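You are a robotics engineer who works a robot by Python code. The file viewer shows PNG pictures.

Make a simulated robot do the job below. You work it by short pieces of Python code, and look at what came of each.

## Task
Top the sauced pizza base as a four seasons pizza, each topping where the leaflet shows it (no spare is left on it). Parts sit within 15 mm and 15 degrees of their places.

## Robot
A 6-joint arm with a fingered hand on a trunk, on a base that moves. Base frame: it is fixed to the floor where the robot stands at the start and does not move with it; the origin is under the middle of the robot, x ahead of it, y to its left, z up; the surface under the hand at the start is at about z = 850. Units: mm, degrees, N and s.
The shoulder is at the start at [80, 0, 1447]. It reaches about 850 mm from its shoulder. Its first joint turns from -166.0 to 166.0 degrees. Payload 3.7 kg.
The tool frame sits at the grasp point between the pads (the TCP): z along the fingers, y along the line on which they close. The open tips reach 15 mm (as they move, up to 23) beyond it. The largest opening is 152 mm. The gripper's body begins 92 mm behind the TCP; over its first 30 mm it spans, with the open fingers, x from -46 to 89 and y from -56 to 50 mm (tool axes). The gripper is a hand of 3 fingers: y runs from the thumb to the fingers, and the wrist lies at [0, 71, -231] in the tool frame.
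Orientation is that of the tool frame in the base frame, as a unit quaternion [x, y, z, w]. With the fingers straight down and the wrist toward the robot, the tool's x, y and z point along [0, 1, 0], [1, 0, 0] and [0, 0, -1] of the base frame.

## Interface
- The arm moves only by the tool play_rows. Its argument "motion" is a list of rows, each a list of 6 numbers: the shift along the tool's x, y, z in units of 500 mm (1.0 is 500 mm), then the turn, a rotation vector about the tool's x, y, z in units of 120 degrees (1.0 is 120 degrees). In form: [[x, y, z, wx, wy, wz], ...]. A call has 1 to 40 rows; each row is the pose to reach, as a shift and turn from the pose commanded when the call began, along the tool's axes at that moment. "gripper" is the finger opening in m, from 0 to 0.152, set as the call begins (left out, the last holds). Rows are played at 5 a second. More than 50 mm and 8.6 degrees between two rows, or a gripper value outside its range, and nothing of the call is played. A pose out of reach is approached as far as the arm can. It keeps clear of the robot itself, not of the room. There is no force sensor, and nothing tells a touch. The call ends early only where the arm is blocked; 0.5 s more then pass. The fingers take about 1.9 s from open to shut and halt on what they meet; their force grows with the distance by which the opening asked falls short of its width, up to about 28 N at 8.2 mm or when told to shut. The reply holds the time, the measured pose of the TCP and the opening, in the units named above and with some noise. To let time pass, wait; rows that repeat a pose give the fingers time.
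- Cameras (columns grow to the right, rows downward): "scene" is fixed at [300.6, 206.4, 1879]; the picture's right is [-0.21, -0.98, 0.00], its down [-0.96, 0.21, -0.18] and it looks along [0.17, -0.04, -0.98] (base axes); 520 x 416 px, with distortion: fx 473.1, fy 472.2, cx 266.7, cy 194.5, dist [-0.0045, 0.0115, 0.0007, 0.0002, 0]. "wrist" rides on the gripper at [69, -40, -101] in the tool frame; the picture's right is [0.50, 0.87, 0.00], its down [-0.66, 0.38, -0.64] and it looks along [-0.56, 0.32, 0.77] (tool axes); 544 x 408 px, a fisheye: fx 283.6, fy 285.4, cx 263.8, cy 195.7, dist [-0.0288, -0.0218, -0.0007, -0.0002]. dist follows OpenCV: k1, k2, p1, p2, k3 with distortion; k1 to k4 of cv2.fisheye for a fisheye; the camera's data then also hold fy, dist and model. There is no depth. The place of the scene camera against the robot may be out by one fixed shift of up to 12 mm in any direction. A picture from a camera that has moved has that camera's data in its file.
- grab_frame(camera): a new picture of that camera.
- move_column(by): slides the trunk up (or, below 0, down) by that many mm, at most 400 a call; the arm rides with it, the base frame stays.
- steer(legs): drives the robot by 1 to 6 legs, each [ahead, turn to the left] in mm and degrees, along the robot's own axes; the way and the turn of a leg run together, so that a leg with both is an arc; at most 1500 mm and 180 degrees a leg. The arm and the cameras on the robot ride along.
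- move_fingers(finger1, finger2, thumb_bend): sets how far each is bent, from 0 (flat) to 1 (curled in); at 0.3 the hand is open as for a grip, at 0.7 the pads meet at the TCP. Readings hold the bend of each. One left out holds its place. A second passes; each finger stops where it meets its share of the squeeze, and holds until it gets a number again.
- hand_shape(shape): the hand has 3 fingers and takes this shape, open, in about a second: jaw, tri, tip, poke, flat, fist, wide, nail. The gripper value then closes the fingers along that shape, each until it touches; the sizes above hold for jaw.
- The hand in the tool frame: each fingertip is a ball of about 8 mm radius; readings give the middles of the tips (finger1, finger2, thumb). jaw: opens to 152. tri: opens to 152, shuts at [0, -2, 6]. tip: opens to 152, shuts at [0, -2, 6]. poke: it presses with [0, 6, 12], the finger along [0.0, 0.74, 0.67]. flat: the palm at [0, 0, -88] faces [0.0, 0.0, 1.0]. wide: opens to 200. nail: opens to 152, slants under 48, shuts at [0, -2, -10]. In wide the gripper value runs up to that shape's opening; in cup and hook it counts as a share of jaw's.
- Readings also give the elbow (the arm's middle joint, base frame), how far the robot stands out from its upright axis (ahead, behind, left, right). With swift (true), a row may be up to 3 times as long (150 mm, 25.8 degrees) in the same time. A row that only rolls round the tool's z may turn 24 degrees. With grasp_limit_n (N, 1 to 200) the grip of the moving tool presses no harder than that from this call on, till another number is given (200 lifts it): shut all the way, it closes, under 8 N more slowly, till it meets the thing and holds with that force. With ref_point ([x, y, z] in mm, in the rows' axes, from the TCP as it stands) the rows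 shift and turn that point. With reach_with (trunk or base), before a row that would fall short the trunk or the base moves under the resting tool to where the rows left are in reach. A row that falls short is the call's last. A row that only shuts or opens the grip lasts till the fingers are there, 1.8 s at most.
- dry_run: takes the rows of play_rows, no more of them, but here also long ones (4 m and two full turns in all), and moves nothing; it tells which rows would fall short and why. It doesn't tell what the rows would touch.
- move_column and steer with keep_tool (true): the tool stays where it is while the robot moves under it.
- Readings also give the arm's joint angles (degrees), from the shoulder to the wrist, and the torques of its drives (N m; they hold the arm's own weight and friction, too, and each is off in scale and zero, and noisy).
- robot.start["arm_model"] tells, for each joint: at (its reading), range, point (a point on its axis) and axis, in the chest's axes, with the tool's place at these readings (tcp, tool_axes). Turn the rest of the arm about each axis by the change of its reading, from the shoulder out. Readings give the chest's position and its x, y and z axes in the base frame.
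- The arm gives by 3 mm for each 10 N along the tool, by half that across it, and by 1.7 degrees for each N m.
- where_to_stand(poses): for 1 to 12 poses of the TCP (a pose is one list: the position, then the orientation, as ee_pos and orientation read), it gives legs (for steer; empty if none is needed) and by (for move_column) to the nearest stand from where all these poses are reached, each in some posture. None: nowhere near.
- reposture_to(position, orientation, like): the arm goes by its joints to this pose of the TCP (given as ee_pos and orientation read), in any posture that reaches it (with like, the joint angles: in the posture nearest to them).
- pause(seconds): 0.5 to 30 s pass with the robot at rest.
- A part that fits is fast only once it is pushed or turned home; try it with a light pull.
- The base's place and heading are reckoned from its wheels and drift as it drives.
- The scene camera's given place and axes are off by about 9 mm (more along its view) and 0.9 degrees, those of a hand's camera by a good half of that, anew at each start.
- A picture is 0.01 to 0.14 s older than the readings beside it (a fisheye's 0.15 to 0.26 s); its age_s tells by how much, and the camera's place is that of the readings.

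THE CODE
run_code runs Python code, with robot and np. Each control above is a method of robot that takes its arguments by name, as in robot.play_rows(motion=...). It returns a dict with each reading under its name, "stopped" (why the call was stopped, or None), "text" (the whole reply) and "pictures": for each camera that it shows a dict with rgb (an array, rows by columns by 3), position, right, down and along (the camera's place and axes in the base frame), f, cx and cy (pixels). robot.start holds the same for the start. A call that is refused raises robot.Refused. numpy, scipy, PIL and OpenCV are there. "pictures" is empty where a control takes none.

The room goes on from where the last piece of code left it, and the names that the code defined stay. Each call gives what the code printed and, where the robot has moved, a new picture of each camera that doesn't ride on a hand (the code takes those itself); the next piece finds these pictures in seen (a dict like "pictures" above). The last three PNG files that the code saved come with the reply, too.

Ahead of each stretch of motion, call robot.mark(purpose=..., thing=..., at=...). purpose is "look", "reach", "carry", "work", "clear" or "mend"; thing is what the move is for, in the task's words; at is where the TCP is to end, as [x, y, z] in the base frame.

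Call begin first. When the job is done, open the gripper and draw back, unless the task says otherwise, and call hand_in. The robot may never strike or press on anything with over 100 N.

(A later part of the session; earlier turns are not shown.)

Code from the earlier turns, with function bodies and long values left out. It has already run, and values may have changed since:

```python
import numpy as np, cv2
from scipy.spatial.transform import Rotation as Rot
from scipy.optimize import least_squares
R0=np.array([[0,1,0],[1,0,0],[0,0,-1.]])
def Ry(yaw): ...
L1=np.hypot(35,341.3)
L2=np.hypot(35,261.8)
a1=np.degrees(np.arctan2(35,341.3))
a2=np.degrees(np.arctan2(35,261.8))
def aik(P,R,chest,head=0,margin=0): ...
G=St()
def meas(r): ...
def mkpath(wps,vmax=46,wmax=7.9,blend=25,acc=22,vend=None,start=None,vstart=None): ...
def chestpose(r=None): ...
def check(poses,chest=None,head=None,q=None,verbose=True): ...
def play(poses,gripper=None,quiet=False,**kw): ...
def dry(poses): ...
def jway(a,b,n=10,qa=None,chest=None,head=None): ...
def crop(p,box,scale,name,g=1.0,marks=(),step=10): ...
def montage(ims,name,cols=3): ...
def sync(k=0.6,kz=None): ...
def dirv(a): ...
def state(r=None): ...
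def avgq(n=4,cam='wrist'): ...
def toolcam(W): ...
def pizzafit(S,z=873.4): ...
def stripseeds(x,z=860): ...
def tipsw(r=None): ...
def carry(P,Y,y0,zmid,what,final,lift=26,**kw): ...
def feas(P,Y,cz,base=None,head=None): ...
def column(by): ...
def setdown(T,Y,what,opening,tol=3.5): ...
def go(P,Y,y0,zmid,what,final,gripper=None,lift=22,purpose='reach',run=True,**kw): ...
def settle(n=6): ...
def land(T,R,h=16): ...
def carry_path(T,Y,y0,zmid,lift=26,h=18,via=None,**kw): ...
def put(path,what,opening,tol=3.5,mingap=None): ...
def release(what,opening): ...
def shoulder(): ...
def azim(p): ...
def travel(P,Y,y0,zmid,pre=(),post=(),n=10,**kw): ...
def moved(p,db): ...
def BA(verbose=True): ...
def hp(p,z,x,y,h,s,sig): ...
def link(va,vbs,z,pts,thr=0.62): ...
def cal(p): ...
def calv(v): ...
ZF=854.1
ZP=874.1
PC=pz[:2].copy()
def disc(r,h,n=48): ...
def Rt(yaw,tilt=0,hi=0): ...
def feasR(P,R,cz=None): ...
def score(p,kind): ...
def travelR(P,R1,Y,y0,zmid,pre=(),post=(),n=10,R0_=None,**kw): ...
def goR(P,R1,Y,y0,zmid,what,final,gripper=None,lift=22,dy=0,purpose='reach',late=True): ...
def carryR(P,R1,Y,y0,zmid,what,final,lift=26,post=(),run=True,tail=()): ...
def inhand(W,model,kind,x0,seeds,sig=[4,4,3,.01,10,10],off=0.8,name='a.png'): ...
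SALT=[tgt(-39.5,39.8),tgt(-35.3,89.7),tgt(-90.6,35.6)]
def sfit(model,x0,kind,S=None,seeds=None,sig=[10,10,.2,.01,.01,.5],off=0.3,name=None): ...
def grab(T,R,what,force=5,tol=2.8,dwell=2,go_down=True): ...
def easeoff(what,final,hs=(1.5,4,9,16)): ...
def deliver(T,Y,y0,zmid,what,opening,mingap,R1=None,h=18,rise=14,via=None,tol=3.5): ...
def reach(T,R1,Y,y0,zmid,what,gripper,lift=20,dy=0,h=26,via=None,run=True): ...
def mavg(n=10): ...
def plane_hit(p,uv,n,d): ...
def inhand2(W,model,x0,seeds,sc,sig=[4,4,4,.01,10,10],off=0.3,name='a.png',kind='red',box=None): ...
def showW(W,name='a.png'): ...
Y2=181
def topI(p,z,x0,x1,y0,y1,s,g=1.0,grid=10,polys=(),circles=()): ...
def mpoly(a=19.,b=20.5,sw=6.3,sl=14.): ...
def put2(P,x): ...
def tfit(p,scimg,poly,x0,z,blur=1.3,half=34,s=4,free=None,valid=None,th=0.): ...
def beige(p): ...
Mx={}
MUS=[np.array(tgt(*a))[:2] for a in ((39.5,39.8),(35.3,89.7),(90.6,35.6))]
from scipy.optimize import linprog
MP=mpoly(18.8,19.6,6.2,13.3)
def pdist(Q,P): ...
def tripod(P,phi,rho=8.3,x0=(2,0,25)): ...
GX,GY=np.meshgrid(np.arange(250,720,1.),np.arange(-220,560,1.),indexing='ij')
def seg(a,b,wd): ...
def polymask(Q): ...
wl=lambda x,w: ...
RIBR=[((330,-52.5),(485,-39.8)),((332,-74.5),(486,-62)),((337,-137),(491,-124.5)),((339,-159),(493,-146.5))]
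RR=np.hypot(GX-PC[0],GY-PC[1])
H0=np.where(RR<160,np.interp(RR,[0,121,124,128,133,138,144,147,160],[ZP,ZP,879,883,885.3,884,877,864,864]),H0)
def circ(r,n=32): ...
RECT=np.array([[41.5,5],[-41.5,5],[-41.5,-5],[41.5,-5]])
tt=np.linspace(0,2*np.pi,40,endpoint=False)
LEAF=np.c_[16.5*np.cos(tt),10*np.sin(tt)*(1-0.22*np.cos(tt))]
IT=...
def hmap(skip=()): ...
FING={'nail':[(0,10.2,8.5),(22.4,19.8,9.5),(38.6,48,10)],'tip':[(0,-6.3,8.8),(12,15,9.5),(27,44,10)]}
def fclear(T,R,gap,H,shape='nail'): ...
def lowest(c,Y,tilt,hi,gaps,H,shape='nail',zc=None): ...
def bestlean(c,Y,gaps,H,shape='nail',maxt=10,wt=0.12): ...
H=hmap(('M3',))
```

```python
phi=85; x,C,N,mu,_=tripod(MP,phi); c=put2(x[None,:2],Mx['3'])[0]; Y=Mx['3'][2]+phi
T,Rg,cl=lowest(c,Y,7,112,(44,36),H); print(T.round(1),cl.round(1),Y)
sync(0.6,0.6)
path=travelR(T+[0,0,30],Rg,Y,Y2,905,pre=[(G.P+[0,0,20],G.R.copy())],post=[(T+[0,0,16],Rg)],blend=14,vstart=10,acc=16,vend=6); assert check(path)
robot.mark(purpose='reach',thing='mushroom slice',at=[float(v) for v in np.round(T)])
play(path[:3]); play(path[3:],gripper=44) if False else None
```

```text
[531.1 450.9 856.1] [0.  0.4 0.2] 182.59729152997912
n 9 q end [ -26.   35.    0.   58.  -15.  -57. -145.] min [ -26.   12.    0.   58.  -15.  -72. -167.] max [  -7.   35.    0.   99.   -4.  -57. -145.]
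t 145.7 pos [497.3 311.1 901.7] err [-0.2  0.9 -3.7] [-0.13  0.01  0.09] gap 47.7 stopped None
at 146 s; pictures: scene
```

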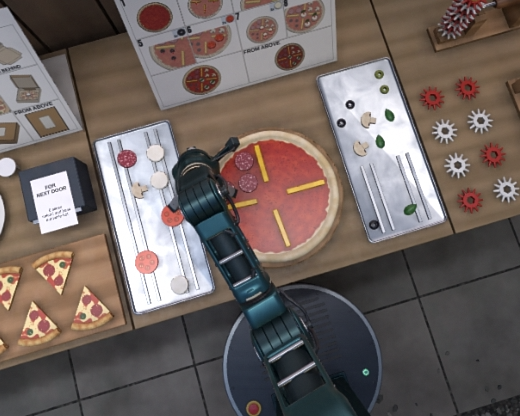

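```python
path=mkpath([(np.r_[T[:2]+[-6,-25],900],Rg),(T+[0,0,30],Rg),(T+[0,0,17],Rg)],blend=14,vstart=18,acc=18,vend=6); assert check(path)
robot.mark(purpose='reach',thing='mushroom slice',at=[float(v) for v in np.round(T)])
play(path,gripper=44); W=settle(6); state(); P,R=meas(G.last); print(P-G.P)
showW(W,'b.png'); pc=cal(W)
I=topI(pc,ZF+10,485,585,385,485,8,1.3,polys=[put2(np.r_[MP,MP[:1]],Mx['3'])],circles=[(542.7,404,19.5)]+[(t[0],t[1],8.5) for t in fclear(T,Rg,44,H)[1]]); I.save('a.png')
```

```text
n 7 q end [ -26.   35.    0.   58.  -15.  -58. -145.] min [ -26.   18.    0.   58.  -15.  -71. -161.] max [ -14.   35.    0.   93.   -7.  -58. -145.]
t 147.4 pos [531.4 450.7 871.9] err [ 0.3 -0.2 -1.2] [ 0.26 -0.03 -0.09] gap 43.8 stopped None
tips [[26.1, 14.5, -10.0], [-25.8, 14.5, -9.4], [0.3, -31.2, -9.9]] bend [0.63, 0.63, 0.49] tq [-0.28, 16.36, 2.58, 6.43, -0.04, 0.09, -0.06] gap 43.8
[ 0.29795133 -0.43358818 -1.24250202]
at 148 s; pictures: scene, b.png, a.png
```

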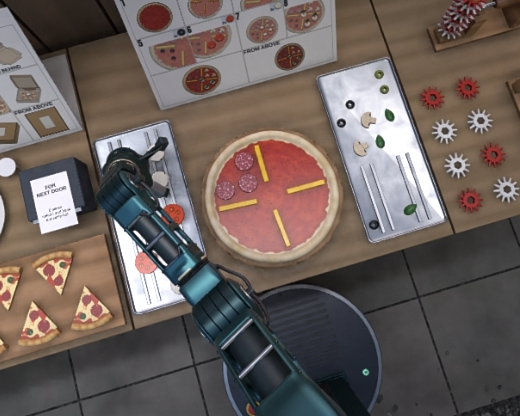

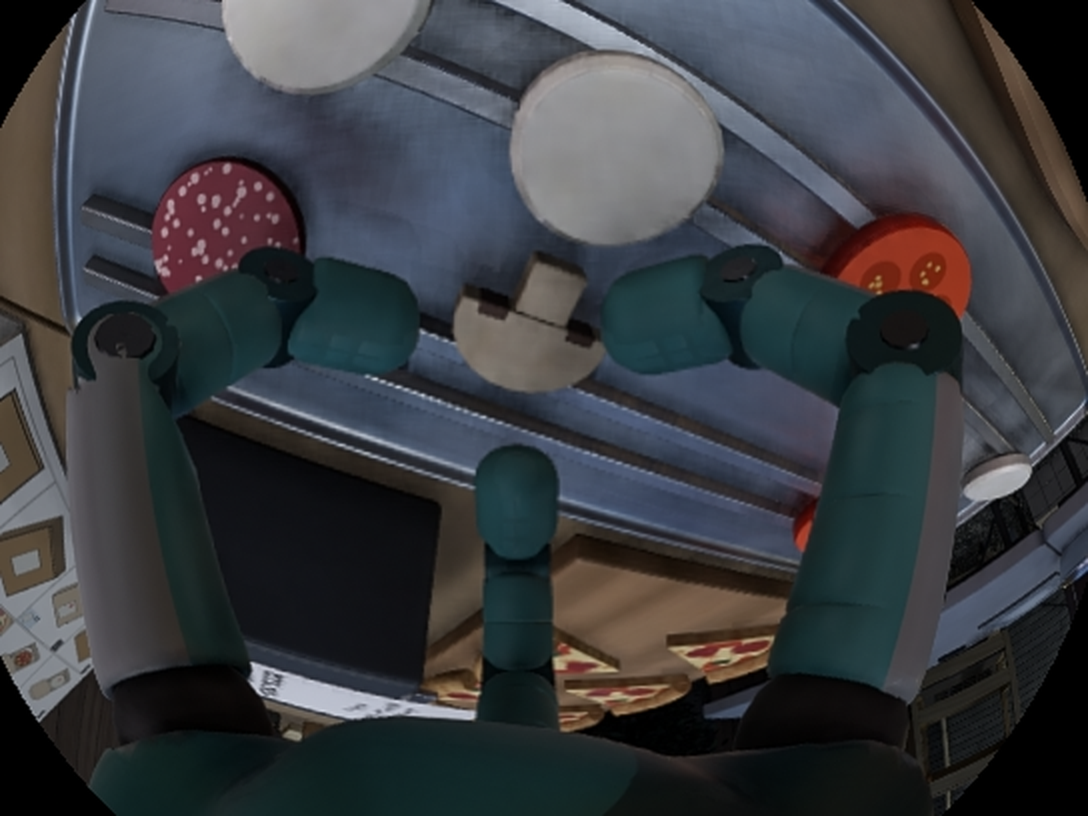

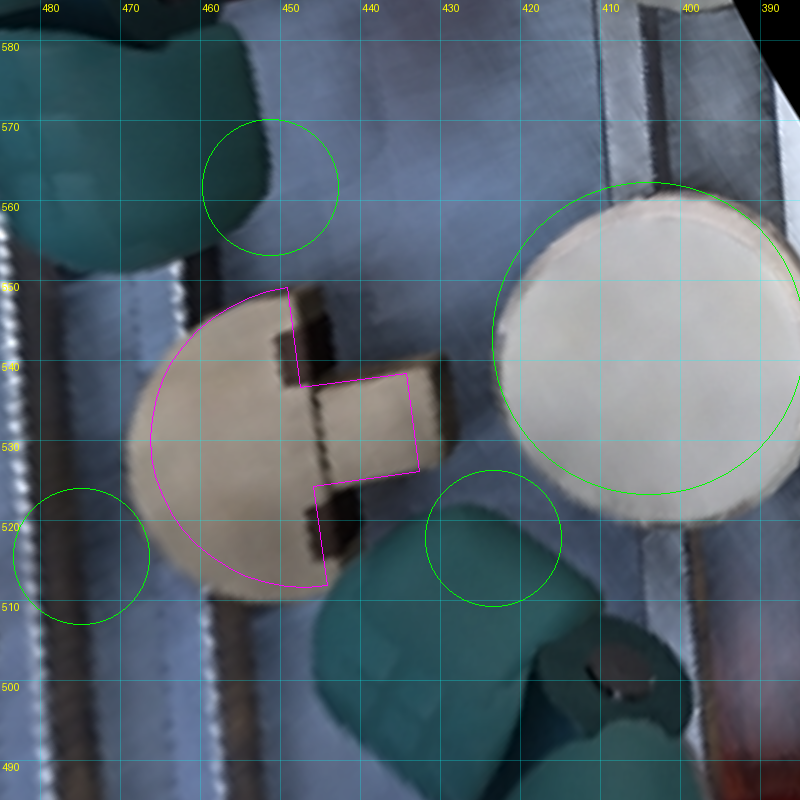

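```python
sync(0.6,0.7); T=T+[-0.2,-0.5,-0.3]
robot.mark(purpose='reach',thing='mushroom slice',at=[float(v) for v in np.round(T)])
r=play([(T+[0,0,9],Rg),(T+[0,0,3],Rg),(T,Rg)]); state(); print((tipsw()-[0,0,ZF]).round(1))
assert meas(r)[0][2]-T[2]<3
ok=grab(T,Rg,'mushroom slice',force=5,dwell=1,go_down=False)
W=avgq(2); showW(W,'a.png')
if G.last['finger_gap']>22:
    easeoff('mushroom slice',[500,81,879],hs=(2,7,14,22))
W=avgq(4); showW(W,'b.png')
```

```text
t 148.8 pos [531.3 450.8 857.9] err [0.4 0.4 2.1] [ 0.26 -0.03 -0.09] gap 43.8 stopped None
tips [[26.1, 14.5, -10.0], [-25.8, 14.5, -9.4], [0.3, -31.2, -9.9]] bend [0.63, 0.63, 0.49] tq [-0.34, 16.4, 3.16, 6.56, -0.1, -0.01, 0.07] gap 43.8
[[518.4 423.1  11.2]
 [516.2 474.6  16.8]
 [562.9 450.8  12.3]]
t 150.1 pos [531.3 450.8 858.2] err [0.4 0.4 2.4] [ 0.27 -0.19 -0.1 ] gap 29.1 stopped None
tips [[19.2, 11.4, -11.2], [-16.4, 9.8, -11.0], [-0.3, -24.5, -11.5]] bend [0.69, 0.7, 0.53] tq [-0.42, 16.63, 2.82, 5.75, -0.1, 0.17, 0.03] gap 29.1
tips world [[521.2, 429.9, 867.4], [521.3, 465.3, 871.4], [556.2, 450.9, 868.7]]
t 151.4 pos [531.2 451.6 878.9] err [0.3 1.2 1.1] [ 0.27 -0.19 -0.1 ] gap 27.9 stopped None
tips [[19.1, 11.5, -10.6], [-16.4, 9.8, -11.0], [-0.2, -22.9, -9.9]] bend [0.69, 0.7, 0.54] tq [-0.2, 16.34, 2.8, 5.98, -0.01, 0.06, 0.0] gap 27.9
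at 151 s; pictures: scene, a.png, b.png
```

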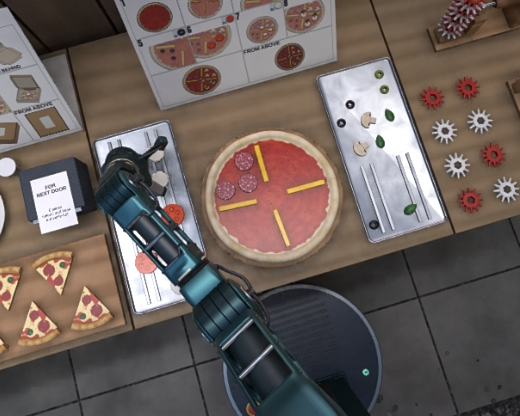

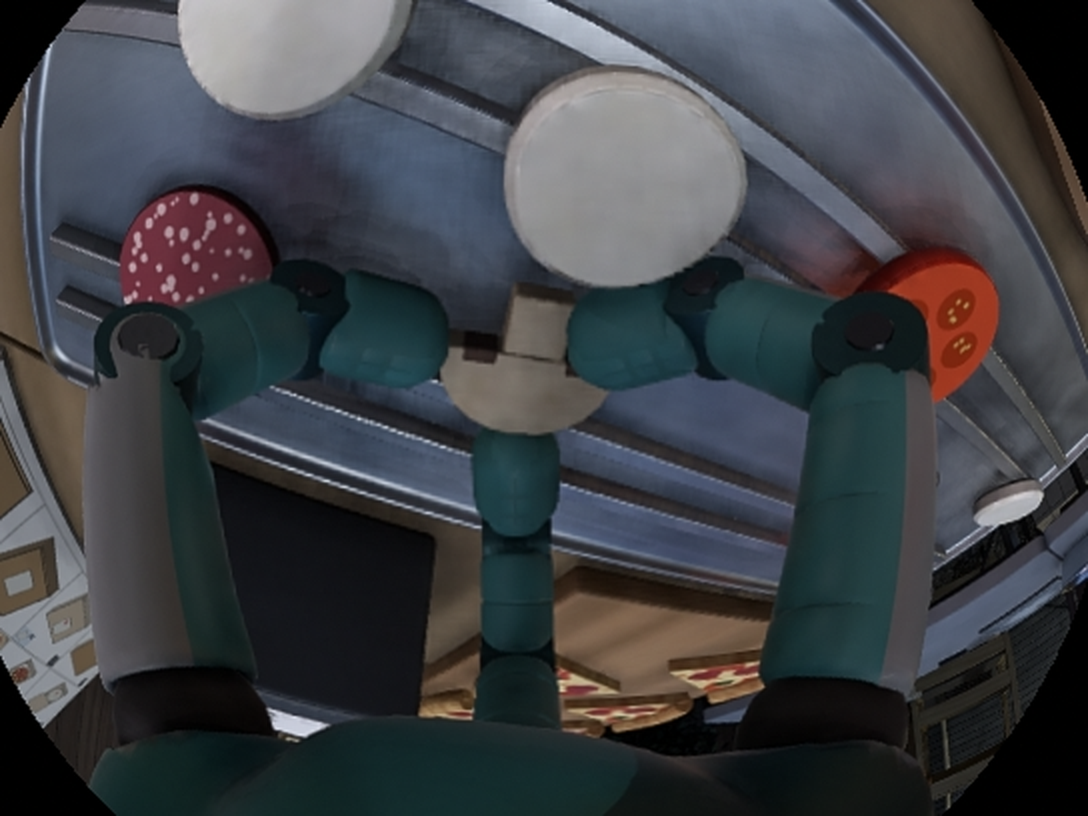

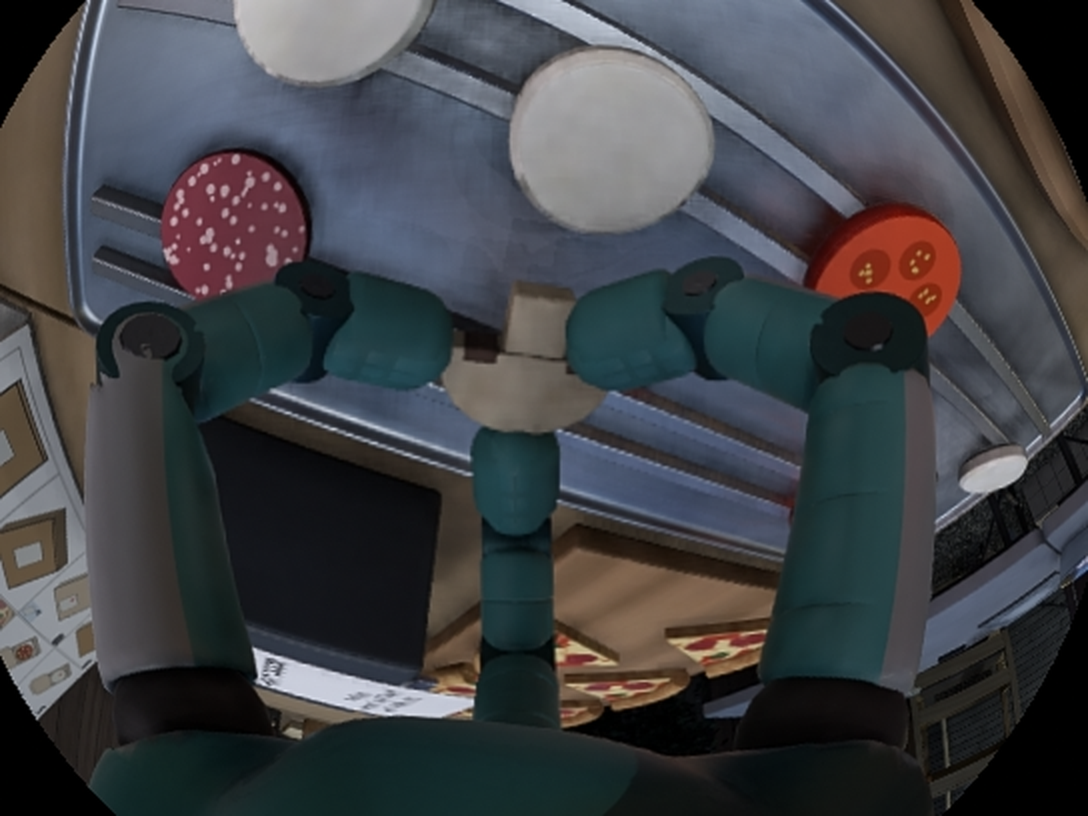

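```python
tc=toolcam(W)
I=crop(tc,(210,125,320,230),9,None,1.6,[],step=10); I.save('a.png')
topI(tc,8,-35,35,-35,35,10,1.6).save('b.png')
```

```text
at 151 s; pictures: a.png, b.png
```

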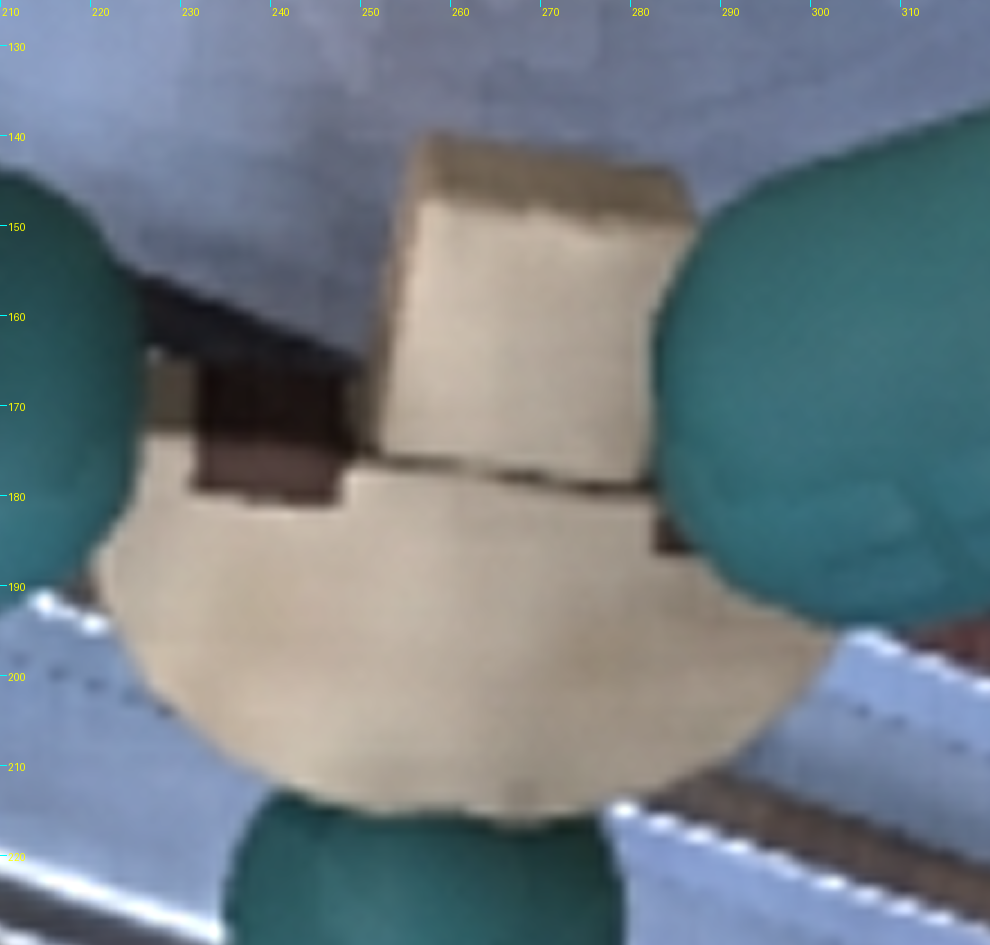

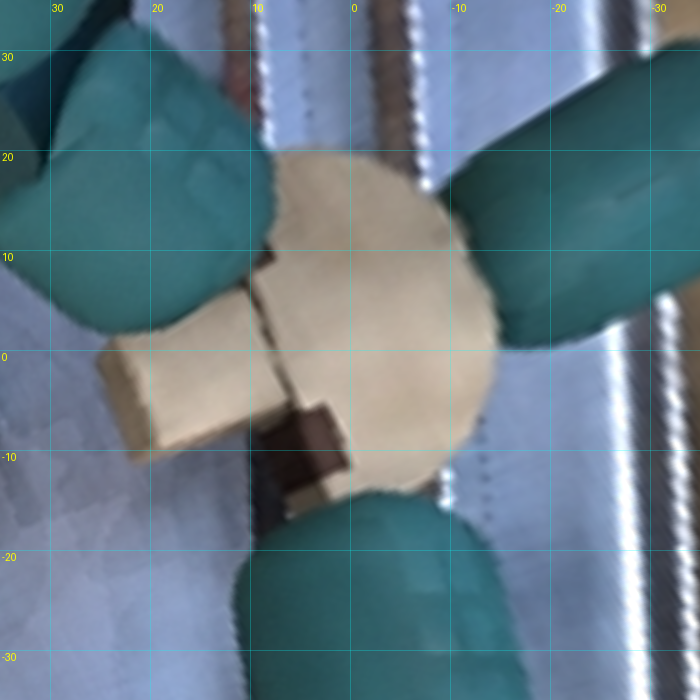

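```python
def margin(P,R,cz=None):
    s=feasR(P,R,cz).strip(); return -99 if s=='far' else float(s.split('(')[0])
def bestplace(target,ih,Y,gaps,H,shape='nail',maxt=10,wt=0.15,cz=None,mm=3,bottom=None,nshow=3):
    """ih: (x,y,z) of the part in the yaw-0 hand frame"""
    o=[]
    for tilt in np.arange(0,maxt+1,2):
        for hi in (np.arange(0,360,20) if tilt else [0]):
            R=Rt(Y,tilt,hi); off=R@R0.T@np.array(ih,float); T=np.r_[target[:2]-off[:2],900.]
            cl=np.min([fclear(T,R,g,H,shape)[0] for g in gaps],0); T[2]-=cl.min()
            o.append([T[2]+wt*tilt,tilt,hi,T,cl-cl.min(),R])
    o.sort(key=lambda a:a[0]); out=[]
    for a in o:
        m=margin(a[3],a[5],cz)
        if m>=mm:
            out.append(a); print('lean',a[1],a[2],'T',a[3].round(1),'cl',a[4].round(1),'margin',m)
            if len(out)>=nshow: break
    return out[0][3],out[0][5],out[0][1],out[0][2]
del IT['M3']; H=hmap(); CAP=-39
ih=(1.6,5.7,6); Y2=CAP+68.6
T,R2,tl,hi=bestplace(MUS[2],ih,Y2,(28,44),H)
print('m1'); _=bestplace(MUS[0],ih,Y2,(28,44),H,maxt=14)
```

```text
Traceback (most recent call last):
  File "code109", line 20, in <module>
    T,R2,tl,hi=bestplace(MUS[2],ih,Y2,(28,44),H)
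               ~~~~~~~~~^^^^^^^^^^^^^^^^^^^^^^^^
  File "code109", line 17, in bestplace
    return out[0][3],out[0][5],out[0][1],out[0][2]
           ~~~^^^
IndexError: list index out of range
at 151 s; pictures: none, as the robot has not moved
```

```python
for nm,P in (('m3',np.r_[MUS[2],879]),('m2',np.r_[MUS[1],879]),('m1',np.r_[MUS[0],879])):
  for cz in (1386,1405,1420):
    for tilt in (0,5,10):
        print(nm,cz,tilt,' '.join('%d:%s'%(h_,feasR(P,Rt(Y2,tilt,h_),cz).strip()) for h_ in ((0,) if tilt==0 else range(-135,181,45))))
```

```text
m3 1386 0 0:-6(J6)
m3 1386 5 -135:-4(J6) -90:-6(J6) -45:-7(J6) 0:-7(J6) 45:-6(J6) 90:-6(J6) 135:-4(J6) 180:-2(J6)
m3 1386 10 -135:far -90:-6(J6) -45:-6(J6) 0:-6(J6) 45:-6(J6) 90:-5(J6) 135:far 180:far
m3 1405 0 0:-1(J6)
m3 1405 5 -135:2(J6) -90:-1(J6) -45:-3(J6) 0:-2(J6) 45:-2(J6) 90:-1(J6) 135:3(J6) 180:far
m3 1405 10 -135:far -90:-1(J6) -45:-3(J6) 0:-2(J6) 45:-2(J6) 90:1(J6) 135:far 180:far
m3 1420 0 0:3(J6)
m3 1420 5 -135:far -90:3(J6) -45:1(J6) 0:1(J6) 45:2(J6) 90:4(J6) 135:far 180:far
m3 1420 10 -135:far -90:3(J6) -45:1(J6) 0:1(J6) 45:2(J6) 90:6(J6) 135:far 180:far
m2 1386 0 0:far
m2 1386 5 -135:far -90:far -45:far 0:4(J6) 45:far 90:far 135:far 180:far
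m2 1386 10 -135:far -90:far -45:2(J6) 0:0(J6) 45:2(J6) 90:far 135:far 180:far
m2 1405 0 0:far
m2 1405 5 -135:far -90:far -45:far 0:far 45:far 90:far 135:far 180:far
m2 1405 10 -135:far -90:far -45:far 0:5(J6) 45:8(J6) 90:far 135:far 180:far
m2 1420 0 0:far
m2 1420 5 -135:far -90:far -45:far 0:far 45:far 90:far 135:far 180:far
m2 1420 10 -135:far -90:far -45:far 0:10(J6) 45:far 90:far 135:far 180:far
m1 1386 0 0:-9(J6)
m1 1386 5 -135:-7(J6) -90:-9(J6) -45:-10(J6) 0:-9(J6) 45:-9(J6) 90:-9(J6) 135:-7(J6) 180:-6(J6)
m1 1386 10 -135:far -90:-9(J6) -45:-9(J6) 0:-9(J6) 45:-9(J6) 90:-8(J6) 135:far 180:far
m1 1405 0 0:-4(J6)
m1 1405 5 -135:-1(J6) -90:-4(J6) -45:-5(J6) 0:-5(J6) 45:-5(J6) 90:-4(J6) 135:-1(J6) 180:far
m1 1405 10 -135:far -90:-4(J6) -45:-5(J6) 0:-5(J6) 45:-5(J6) 90:-3(J6) 135:far 180:far
m1 1420 0 0:0(J6)
m1 1420 5 -135:far -90:0(J6) -45:-2(J6) 0:-2(J6) 45:-1(J6) 90:1(J6) 135:far 180:far
m1 1420 10 -135:far -90:1(J6) -45:-2(J6) 0:-2(J6) 45:-1(J6) 90:1(J6) 135:far 180:far
at 151 s; pictures: none, as the robot has not moved
```

```python
def qof(P,R,cz=None):
    c,h=chestpose(); c=c.copy()
    if cz: c[2]=cz
    o=aik(P,R,c,h,-30)
    return None if not o else min(o,key=lambda q:q[5])
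def mj(P,R,cz=None):
    q=qof(P,R,cz); return '   far   ' if q is None else 'J6 %3.0f b%2.0f'%(q[5]+115,q[3]-a1-a2)
print(L1,L2,a1,a2)
for nm,tg,ih_,Yv,gaps in (('M3>m3',MUS[2],ih,29.6,(28,44)),('M3>m1',MUS[0],ih,29.6,(28,44)),('M3>m2',MUS[1],ih,29.6,(28,44)),('M1>m1',MUS[0],(0,0,6),-49,(35,44)),('M1>m3',MUS[2],(0,0,6),-49,(35,44)),('M1>m1',MUS[0],(0,0,6),-60,(35,44)),('M1>m3',MUS[2],(0,0,6),-60,(35,44))):
    Tt,Rr,tl,hi=bestplace(tg,ih_,Yv,gaps,H,mm=-100,nshow=1,wt=0.2)
    print('   ',nm,Yv,' | '.join('%d %s'%(cz,mj(Tt,Rr,cz)) for cz in (1386,1410,1420,1428,1436,1444)))
for Yv in (81,90,100,111): print('M1 pick',Yv,' | '.join('%d %s'%(cz,mj(np.r_[Mx['1'][:2]+[-1,3],852.5],Ry(Yv),cz)) for cz in (1386,1410,1420,1428,1436,1444)))
```

```text
343.0899153283291 264.12921080410626 5.85516164791628 7.614711942031021
lean 10 300 T [502.4  74.6 877.7] cl [0.7 0.  1.4] margin -6.0
    M3>m3 29.6 1386 J6  -6 b44 | 1410 J6  -0 b37 | 1420 J6   2 b34 | 1428 J6   4 b31 | 1436 J6   6 b28 | 1444 J6   9 b24
lean 2 140 T [501.5 126.9 873.9] cl [0.  0.5 0.3] margin -7.0
    M3>m1 29.6 1386 J6  -7 b31 | 1410 J6   1 b20 | 1420 J6   5 b14 | 1428    far    | 1436    far    | 1444    far   
lean 10 0 T [552.  135.3 877.8] cl [0.7 0.  0.8] margin 1.0
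    M3>m2 29.6 1386 J6   2 b33 | 1410 J6   8 b24 | 1420 J6  12 b18 | 1428 J6  16 b13 | 1436    far    | 1444    far   
lean 0 0 T [500.2 132.5 872.4] cl [0. 0. 0.] margin -5.0
    M1>m1 -49 1386 J6  -5 b39 | 1410 J6   1 b31 | 1420 J6   3 b27 | 1428 J6   6 b23 | 1436 J6   9 b19 | 1444 J6  13 b12
lean 6 260 T [500.4  80.6 874.6] cl [1.  0.  0.2] margin -5.0
    M1>m3 -49 1386 J6  -5 b35 | 1410 J6   1 b27 | 1420 J6   5 b22 | 1428 J6   8 b18 | 1436    far    | 1444    far   
lean 0 0 T [500.2 132.5 872.4] cl [0. 0. 0.] margin -2.0
    M1>m1 -60 1386 J6  -2 b43 | 1410 J6   3 b37 | 1420 J6   6 b33 | 1428 J6   8 b30 | 1436 J6  10 b26 | 1444 J6  13 b22
lean 4 280 T [500.6  80.8 874.4] cl [0.6 0.4 0. ] margin -3.0
    M1>m3 -60 1386 J6  -3 b42 | 1410 J6   3 b35 | 1420 J6   5 b32 | 1428 J6   7 b29 | 1436 J6  10 b25 | 1444 J6  13 b21
M1 pick 81 1386 J6  35 b31 | 1410 J6  41 b20 | 1420 J6  44 b13 | 1428    far    | 1436    far    | 1444    far   
M1 pick 90 1386 J6  38 b37 | 1410 J6  44 b28 | 1420 J6  46 b24 | 1428 J6  49 b19 | 1436 J6  52 b12 | 1444    far   
M1 pick 100 1386 J6  43 b43 | 1410 J6  48 b35 | 1420 J6  50 b31 | 1428 J6  52 b28 | 1436 J6  54 b24 | 1444 J6  57 b19
M1 pick 111 1386 J6  48 b47 | 1410 J6  53 b41 | 1420 J6  55 b37 | 1428 J6  57 b34 | 1436 J6  59 b31 | 1444 J6  61 b27
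at 151 s; pictures: none, as the robot has not moved
```

```python
def placepose(target,ih,Y,tilt,hi,gaps,H,shape='nail',extra=0.5):
    R=Rt(Y,tilt,hi); off=R@R0.T@np.array(ih,float); T=np.r_[target[:2]-off[:2],900.]
    cl=np.min([fclear(T,R,g,H,shape)[0] for g in gaps],0); T[2]-=cl.min()-extra; print('T',T.round(1),'cl',(cl-cl.min()+extra).round(1)); return T,R
def lean(R): return np.degrees(np.arccos(np.clip(-R[2,2],-1,1)))
def yawof(R): M=R@R0.T; q=Rot.from_matrix(M).as_quat(); return (np.degrees(2*np.arctan2(q[2],q[3]))+180)%360-180
def report(path,gap,H,shape='nail',cz=None):
    for p_,r_ in path: print(p_.round(),'yaw %4.0f lean %2.0f'%(yawof(r_),lean(r_)),mj(p_,r_,cz),'clear %.0f'%fclear(p_,r_,gap,H,shape)[0].min())
T,R2=placepose(MUS[2],ih,Y2,9,300,(28,44),H)
sync(0.6,0.6)
robot.mark(purpose='carry',thing='mushroom slice',at=[float(v) for v in np.round(T)])
column(46); state()
via=jway((G.P,G.R),(T+[0,0,12],R2),n=12)
path=mkpath(via+[(T+[0,0,6],R2)],blend=10,vstart=12,acc=16,vend=9)+[(T+[0,0,2],R2),(T,R2)]
print(check(path)); report(path,28,H); dry(path)
```

```text
T [502.4  74.7 878.7] cl [2.2 0.5 2.5]
column t 152.6 chest [-22.7, 159.7, 1433.6] err [-0.1 -0.2 -1.8] None
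tips [[19.1, 11.5, -10.6], [-17.5, 10.7, -10.8], [-0.2, -22.9, -9.9]] bend [0.69, 0.7, 0.54] tq [0.17, 17.02, 2.93, 6.54, -0.02, -0.03, 0.03] gap 27.7
n 25 q end [   8.   38.    0.   42.  -28. -110.  -32.] min [ -26.   34.    0.   42.  -29. -113. -143.] max [  8.  38.   0.  60. -15. -60. -32.]
True
[531. 447. 925.] yaw -179 lean  8 J6  55 b46 clear 69
[531. 438. 923.] yaw  176 lean  9 J6  54 b46 clear 61
[531. 424. 919.] yaw  169 lean 11 J6  51 b45 clear 50
[531. 409. 915.] yaw  161 lean 13 J6  48 b45 clear 45
[532. 394. 912.] yaw  154 lean 15 J6  45 b44 clear 42
[534. 379. 909.] yaw  146 lean 17 J6  43 b43 clear 47
[535. 363. 907.] yaw  138 lean 18 J6  40 b43 clear 43
[537. 348. 904.] yaw  130 lean 18 J6  37 b42 clear 45
[539. 331. 902.] yaw  122 lean 19 J6  35 b41 clear 34
[540. 314. 900.] yaw  114 lean 19 J6  32 b41 clear 13
[542. 296. 897.] yaw  106 lean 18 J6  29 b40 clear 7
[543. 277. 895.] yaw   98 lean 18 J6  26 b39 clear 9
[543. 257. 893.] yaw   90 lean 17 J6  24 b39 clear 10
[543. 237. 891.] yaw   82 lean 15 J6  21 b38 clear 9
[542. 216. 890.] yaw   75 lean 14 J6  18 b38 clear 6
[539. 194. 888.] yaw   67 lean 12 J6  16 b37 clear 4
[535. 171. 888.] yaw   60 lean 10 J6  13 b36 clear 11
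[530. 149. 887.] yaw   52 lean  8 J6  10 b35 clear 9
[523. 125. 888.] yaw   45 lean  7 J6   8 b35 clear 13
[515. 104. 889.] yaw   38 lean  7 J6   5 b34 clear 15
[508.  88. 890.] yaw   34 lean  8 J6   3 b34 clear 15
[504.  78. 890.] yaw   31 lean  9 J6   2 b33 clear 15
[502.  75. 885.] yaw   30 lean  9 J6   4 b31 clear 9
[502.  75. 881.] yaw   30 lean  9 J6   5 b29 clear 5
[502.  75. 879.] yaw   30 lean  9 J6   5 b28 clear 3
every row is in reach
fingertips at the last pose, as now bent (base frame): [[502.0, 97.0, 885.0], [519.0, 66.0, 891.0], [482.0, 64.0, 888.0]]
at 153 s; pictures: scene
```

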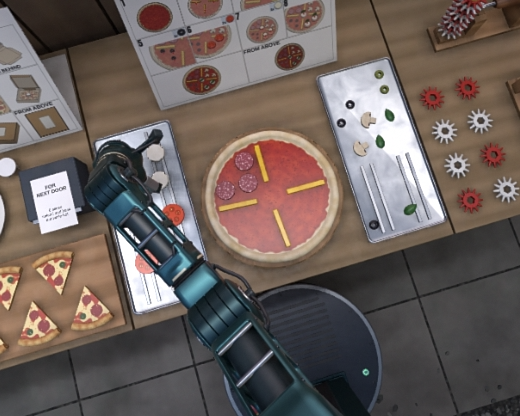

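```python
wps=[(np.array([524,340,924.]),Rt(132,3,112)),(np.array([515,210,918.]),Rt(80,2,300)),(np.array([507,120,906.]),Rt(48,7,300)),(np.r_[T[:2]+[0.5,6],894.],Rt(Y2+4,9,300)),(T+[0,0,7],R2)]
path=mkpath(wps,blend=14,vstart=14,acc=18,vend=9)+[(T+[0,0,2],R2),(T,R2)]
print(check(path)); report(path,28,H); dry(path)
```

```text
n 25 q end [   8.   38.    0.   42.  -28. -110.  -32.] min [ -26.   32.    0.   42.  -40. -114. -143.] max [  8.  38.   0.  65. -16. -60. -32.]
True
[531. 446. 926.] yaw -180 lean  7 J6  55 b47 clear 70
[530. 435. 926.] yaw  175 lean  6 J6  52 b49 clear 64
[529. 418. 926.] yaw  168 lean  6 J6  48 b50 clear 59
[528. 402. 925.] yaw  160 lean  5 J6  44 b51 clear 58
[527. 385. 925.] yaw  152 lean  5 J6  40 b52 clear 61
[526. 369. 925.] yaw  145 lean  4 J6  36 b52 clear 60
[525. 352. 924.] yaw  137 lean  3 J6  33 b51 clear 65
[524. 335. 924.] yaw  130 lean  3 J6  29 b51 clear 66
[522. 316. 923.] yaw  122 lean  2 J6  25 b51 clear 47
[521. 297. 922.] yaw  115 lean  2 J6  22 b51 clear 38
[520. 279. 921.] yaw  107 lean  1 J6  19 b50 clear 42
[518. 260. 920.] yaw  100 lean  1 J6  15 b49 clear 37
[517. 241. 919.] yaw   92 lean  1 J6  12 b48 clear 42
[516. 222. 919.] yaw   85 lean  2 J6  10 b47 clear 42
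[514. 203. 917.] yaw   77 lean  2 J6   7 b45 clear 38
[512. 182. 914.] yaw   70 lean  4 J6   5 b45 clear 36
[511. 161. 911.] yaw   63 lean  5 J6   4 b44 clear 30
[509. 140. 909.] yaw   55 lean  6 J6   2 b42 clear 29
[507. 119. 906.] yaw   48 lean  7 J6   1 b40 clear 30
[505.  99. 899.] yaw   40 lean  8 J6   1 b38 clear 24
[503.  84. 895.] yaw   35 lean  9 J6   2 b36 clear 19
[503.  77. 889.] yaw   31 lean  9 J6   3 b33 clear 13
[502.  75. 886.] yaw   30 lean  9 J6   3 b31 clear 10
[502.  75. 881.] yaw   30 lean  9 J6   5 b29 clear 5
[502.  75. 879.] yaw   30 lean  9 J6   5 b28 clear 3
every row is in reach
fingertips at the last pose, as now bent (base frame): [[502.0, 97.0, 885.0], [519.0, 66.0, 891.0], [482.0, 64.0, 888.0]]
at 153 s; pictures: scene
```

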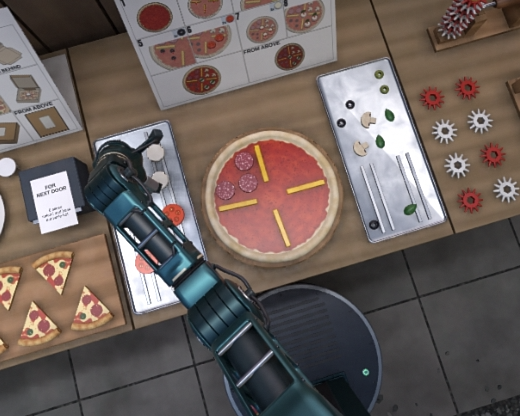

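```python
Wh=W
wps=[(np.array([524,340,922.]),Rt(132,3,112)),(np.array([515,210,912.]),Rt(80,2,300)),(np.array([507,120,899.]),Rt(48,7,300)),(np.r_[T[:2]+[0.5,6],891.],Rt(Y2+4,9,300)),(T+[0,0,7],R2)]
path=mkpath(wps,blend=14,vstart=14,acc=18,vend=9)+[(T+[0,0,2],R2),(T,R2)]
ok=put(path,'mushroom slice',None,mingap=22)
W=avgq(4); tc=toolcam(W)
montage([topI(toolcam(Wh),8,-35,35,-35,35,8,1.6),topI(tc,8,-35,35,-35,35,8,1.6)],'a.png',2); showW(W,'b.png')
```

```text
n 25 q end [   8.   38.    0.   42.  -28. -110.  -32.] min [ -26.   32.    0.   42.  -40. -112. -143.] max [  8.  38.   0.  65. -16. -60. -32.]
t 158.1 pos [503.   73.3 878.3] err [ 0.6 -1.4 -0.4] [-0.22 -0.12  0.17] gap 27.9 stopped None
tips [[19.6, 10.8, -10.4], [-17.9, 9.7, -10.2], [-0.2, -22.9, -9.9]] bend [0.69, 0.7, 0.54] tq [-0.89, 15.71, 3.03, 5.36, 0.05, -0.66, -0.07] gap 27.9
at 158 s; pictures: scene, a.png, b.png
```

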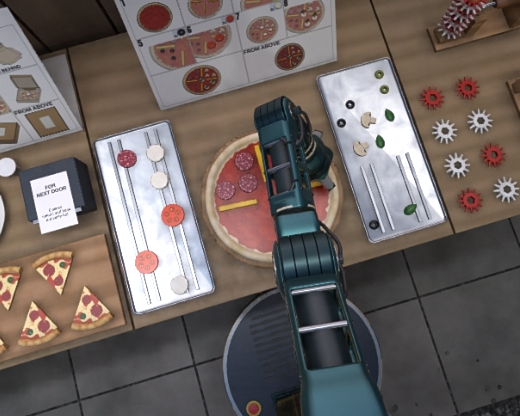

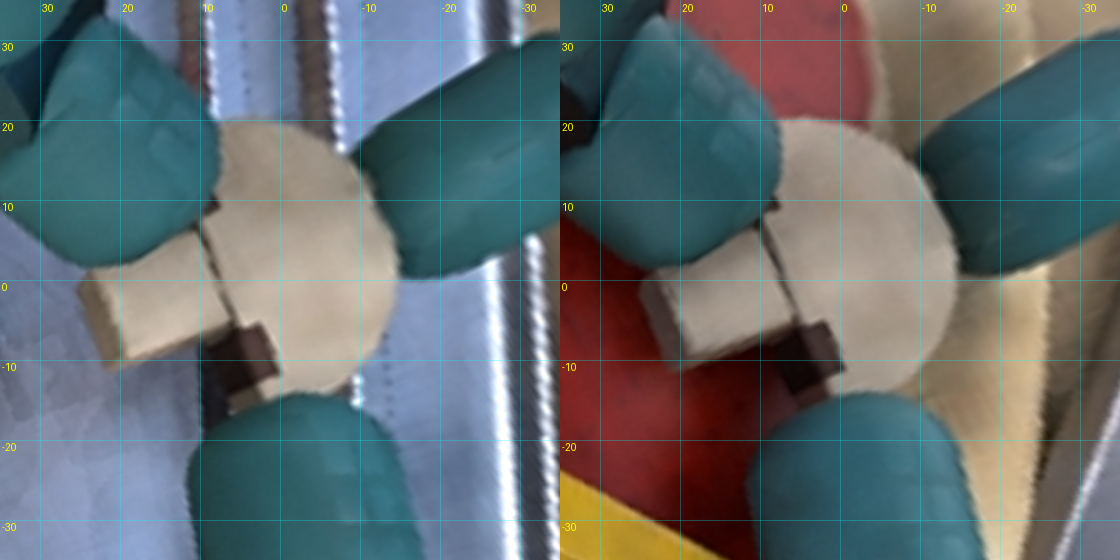

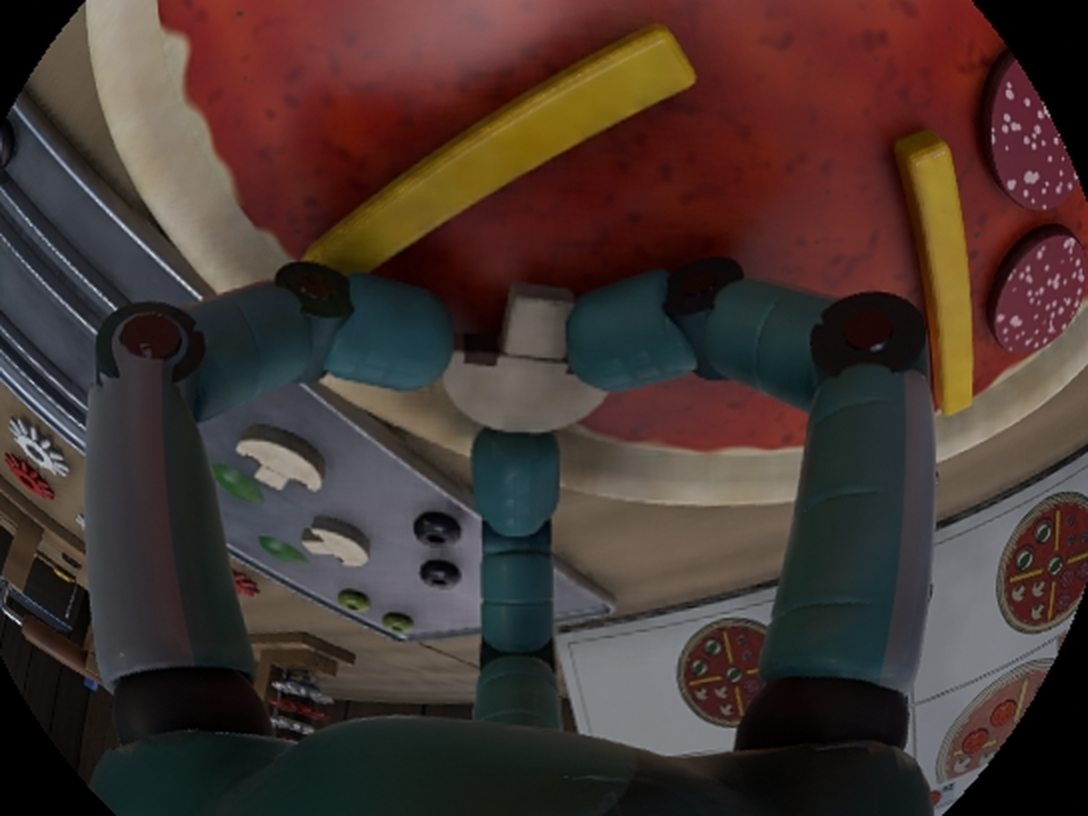

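```python
release('mushroom slice',45)
W=avgq(4); pc=cal(W)
def mtarget(i): return np.r_[MUS[i]-3.2*dirv(CAP)[:2],CAP]
MPc=np.r_[MP,MP[:1]]
topI(pc,ZP+7,455,545,35,125,9,1.4,polys=[put2(MPc,mtarget(2))]).save('a.png')
S=avgq(10,'scene'); Sc=cal(S)
for k in '12':
    x,q=tfit(Sc,beige(S),MP,Mx[k],ZF+6.5); print(k,x.round(1),Mx[k].round(1),round(q,3))
```

```text
t 159.3 pos [502.8  73.5 877.7] err [ 0.4 -1.2 -1. ] [-0.26  0.03  0.16] gap 46.7 stopped None
tips [[26.0, 15.1, -10.6], [-27.3, 15.3, -10.0], [-0.3, -29.1, -9.2]]
1 [525.  -52.  109.9] [525.  -52.4 110.9] 0.984
2 [582.7 -82.9  70.4] [582.6 -83.2  69.2] 0.984
at 159 s; pictures: scene, a.png
```

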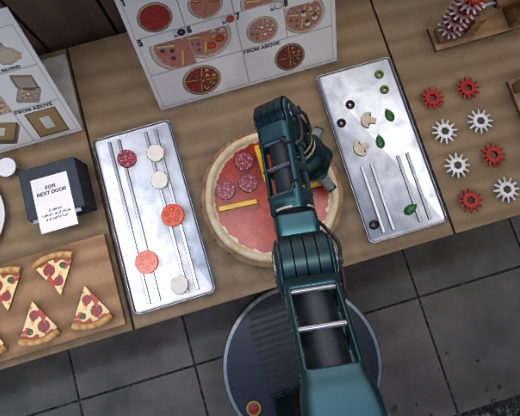

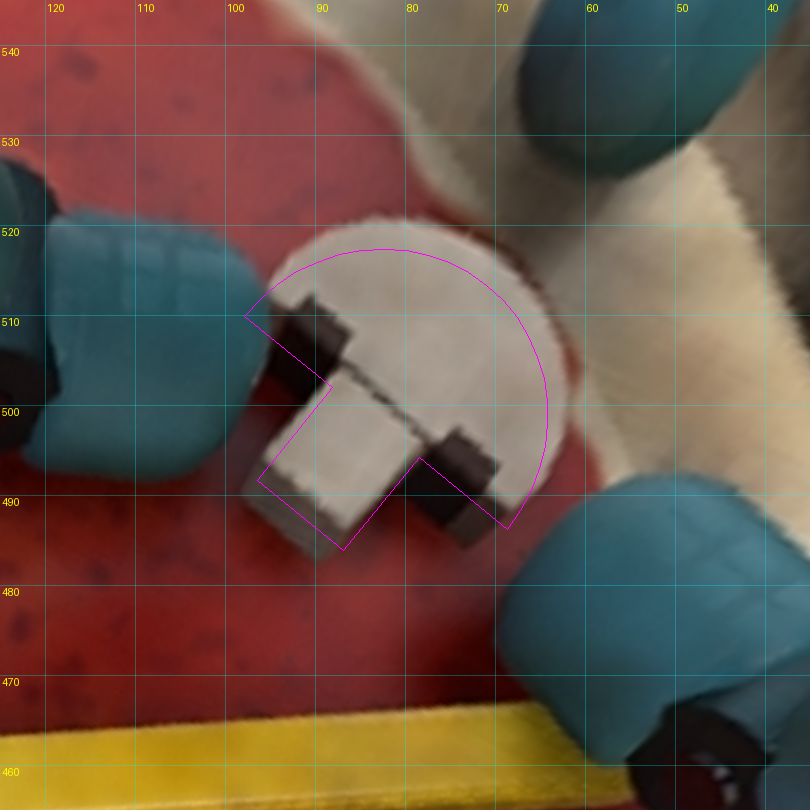

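```python
IT['m3']=(MP,(500.3,81.6,-41),ZP+7)
Mx['1']=np.array([525,-52.2,110.4]); Mx['2']=np.array([582.7,-83,69.9]); IT['M1']=(MP,tuple(Mx['1']),ZF+7); IT['M2']=(MP,tuple(Mx['2']),ZF+7)
def hmap(skip=()):
    H=H0.copy()
    for k,(P_,x,z) in IT.items():
        if k in skip: continue
        if k in ('LA','LB'):
            for f in (1,.9,.75,.55,.3):
                m=polymask(put2(P_*f,np.array(x,float))); H[m]=np.maximum(H[m],ZF+2.5+3*np.sqrt(1-f*f))
        else: m=polymask(put2(P_,np.array(x,float))); H[m]=np.maximum(H[m],z)
    return H
H=hmap(('M1',))
for phi in (-30,-20,-12,0,12,20,28):
    x,C,N,mu,_=tripod(MP,phi); c=put2(x[None,:2],Mx['1'])[0]; Yp=Mx['1'][2]+phi
    tilt,hi,T,cl=bestlean(c,Yp,(44,35),H,maxt=6)
    print(phi,round(Yp),'c',c.round(1),'mu %.2f'%mu,'lean',tilt,hi,'T',T.round(1),'cl',cl.round(1),'tip h',(fclear(T,Rt(Yp,tilt,hi),36,H)[1][:,2]-ZF).round(1),mj(T,Rt(Yp,tilt,hi)),feasR(T,Rt(Yp,tilt,hi)))
    Yq=CAP+phi; Tt,Rr,tl,hi=bestplace(MUS[0],(0,0,6),Yq,(35,44),hmap(),mm=-100,nshow=1,wt=0.3,maxt=4); print('      place',Yq,mj(Tt+[0,0,1],Rr),mj(Tt+[0,0,15],Rr))
crop(cal(Wh if False else W),(90,200,250,330),7,'a.png',1.6,[],step=20)
```

```text
-30 80 c [525.1 -49.2] mu 0.10 lean 2 260 T [525.1 -49.5 852.9] cl [0.  0.  0.6] tip h [8.6 8.6 9.9]    far      far  
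lean 4 120 T [500.  132.8 873.7] cl [0.  0.6 0.1] margin 12.0
      place -69 J6  11 b25 J6   8 b32
-20 90 c [524.7 -49.3] mu 0.10 lean 2 280 T [524.8 -49.6 853.5] cl [0.4 0.7 0. ] tip h [ 9.   9.3 10.5] J6  50 b18  29(J4)
lean 0 0 T [500.2 132.5 872.4] cl [0. 0. 0.] margin 9.0
      place -59 J6   9 b28 J6   5 b33
-12 98 c [524.3 -48.9] mu 0.14 lean 2 240 T [524.2 -49.2 853.8] cl [0.  0.4 0.2] tip h [10.   9.  10.6] J6  52 b22  34(J4)
lean 0 0 T [500.2 132.5 873.4] cl [1. 0. 1.] margin 7.0
      place -51 J6   7 b23 J6   3 b30
0 110 c [523.7 -48.7] mu 0.02 lean 4 180 T [523.  -48.7 853.9] cl [0.5 0.2 0. ] tip h [11.8  8.8  9.4] J6  57 b24  36(J4)
lean 4 260 T [500.2 132.1 874.3] cl [0.8 0.  0.8] margin 7.0
      place -39 J6   7 b16 J6   1 b25
12 122 c [523.3 -49.2] mu 0.14 lean 0 0 T [523.3 -49.2 852.4] cl [0. 0. 0.] tip h [8.5 8.5 8.5] J6  63 b38  42(J7)
lean 2 260 T [500.2 132.3 873.3] cl [0.2 0.  0.6] margin -99
      place -27    far    J6   1 b18
20 130 c [523.3 -49.8] mu 0.10 lean 4 180 T [522.6 -49.8 853.8] cl [0.7 0.7 0. ] tip h [11.6  9.2  8.7] J6  64 b35  31(J7)
lean 4 280 T [500.3 132.1 873.5] cl [0.  0.7 0.1] margin -99
      place -19    far    J6  -0 b21
28 138 c [523. -50.] mu 0.06 lean 4 180 T [522.3 -50.  854. ] cl [0.3 0.5 0. ] tip h [11.8  9.7  8.7] J6  66 b37  19(J7)
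lean 2 260 T [500.2 132.3 875.5] cl [2.  0.  0.3] margin -99
      place -11    far    J6   1 b13
at 159 s; pictures: a.png
```

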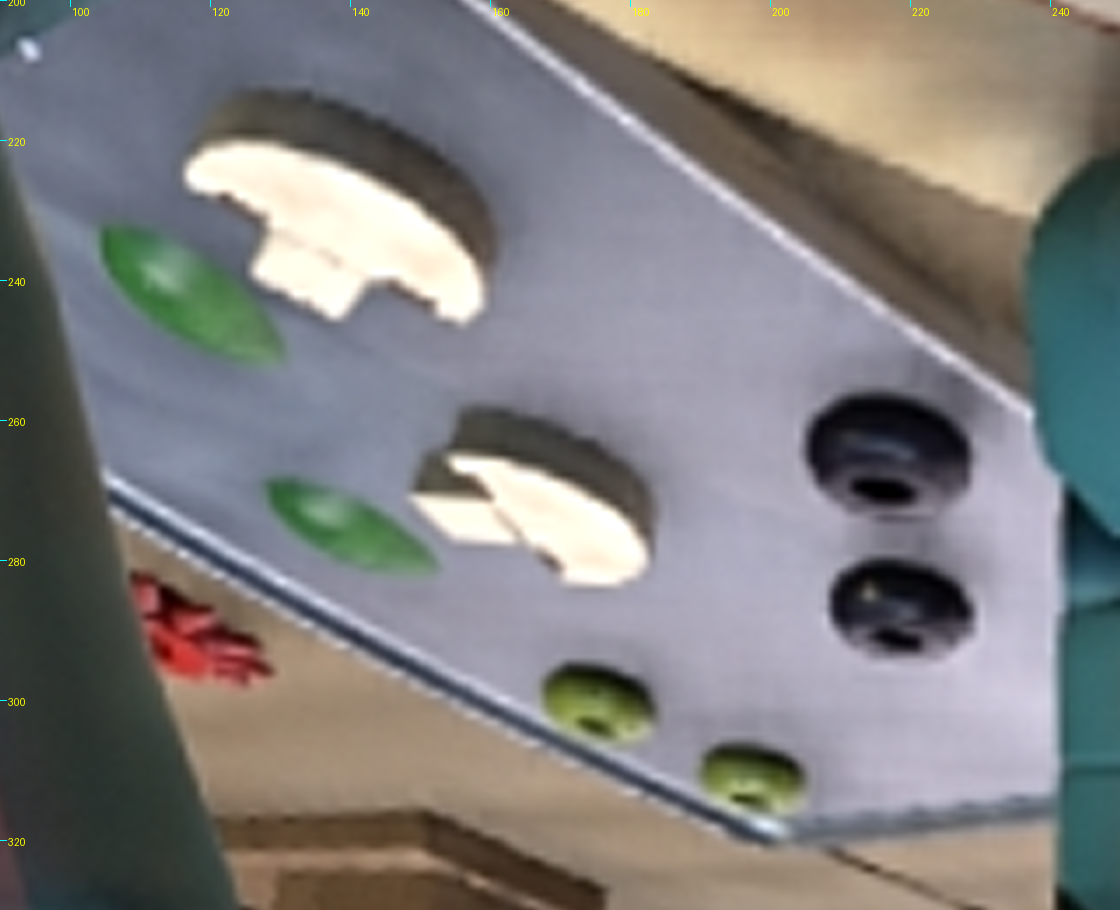

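```python
sync(0.6,0.6)
phi=-12; x,C,N,mu,_=tripod(MP,phi); c=put2(x[None,:2],Mx['1'])[0]; Y=Mx['1'][2]+phi
T,Rg,cl=lowest(c,Y,2,250,(45,35),H); print(T.round(1),cl.round(1))
wps=[(G.P+[0,0,15],Rt(Y2+3,9,300)),(np.array([510,25,903.]),Rt(58,5,290)),(np.r_[T[:2]+[-1,5],884.],Rt(Y-3,2,250)),(T+[0,0,8],Rg)]
path=mkpath(wps,blend=12,vstart=9,acc=14,vend=9)+[(T+[0,0,2.5],Rg),(T,Rg)]
assert check(path); report(path,45,hmap())
```

```text
[524.2 -49.2 854.2] [0.  0.9 0.6]
n 15 q end [ 22.  38.   0.  37. -43. -63. -99.] min [   8.   35.    0.   37.  -43. -112. -102.] max [ 22.  38.   0.  51. -30. -63. -34.]
[503.  74. 885.] yaw   31 lean  9 J6   4 b31 clear 7
[503.  70. 894.] yaw   35 lean  9 J6   3 b35 clear 14
[505.  59. 896.] yaw   41 lean  8 J6   5 b36 clear 13
[507.  45. 899.] yaw   48 lean  7 J6   8 b36 clear 16
[509.  31. 902.] yaw   55 lean  5 J6  12 b37 clear 20
[511.  17. 901.] yaw   62 lean  5 J6  16 b38 clear 15
[514.   4. 897.] yaw   69 lean  4 J6  22 b38 clear 15
[517. -10. 894.] yaw   77 lean  3 J6  28 b38 clear 18
[519. -23. 890.] yaw   84 lean  3 J6  33 b37 clear 31
[521. -34. 887.] yaw   90 lean  2 J6  38 b37 clear 29
[523. -43. 884.] yaw   95 lean  2 J6  42 b36 clear 28
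[524. -47. 870.] yaw   97 lean  2 J6  47 b31 clear 17
[524. -49. 862.] yaw   98 lean  2 J6  50 b28 clear 8
[524. -49. 857.] yaw   98 lean  2 J6  51 b25 clear 2
[524. -49. 854.] yaw   98 lean  2 J6  52 b24 clear 0
at 159 s; pictures: none, as the robot has not moved
```

```python
robot.mark(purpose='reach',thing='mushroom slice',at=[float(v) for v in np.round(T)])
r=play(path); state(); print((tipsw()-[0,0,ZF]).round(1))
W=avgq(3); showW(W,'b.png'); topI(toolcam(W),7,-45,45,-45,45,8,1.4).save('a.png')
```

```text
t 162.6 pos [524.4 -50.5 854.6] err [ 0.2 -1.3  0.4] [-0.02  0.21  0.09] gap 43.5 stopped None
tips [[26.0, 15.1, -10.6], [-27.3, 15.3, -10.0], [-0.2, -31.1, -9.6]] bend [0.63, 0.62, 0.5] tq [0.21, 15.92, 3.2, 5.37, -0.46, -0.32, 0.05] gap 43.5
[[496.6 -39.1  11.2]
 [549.3 -31.    9.5]
 [529.3 -80.9  11. ]]
at 163 s; pictures: scene, b.png, a.png
```

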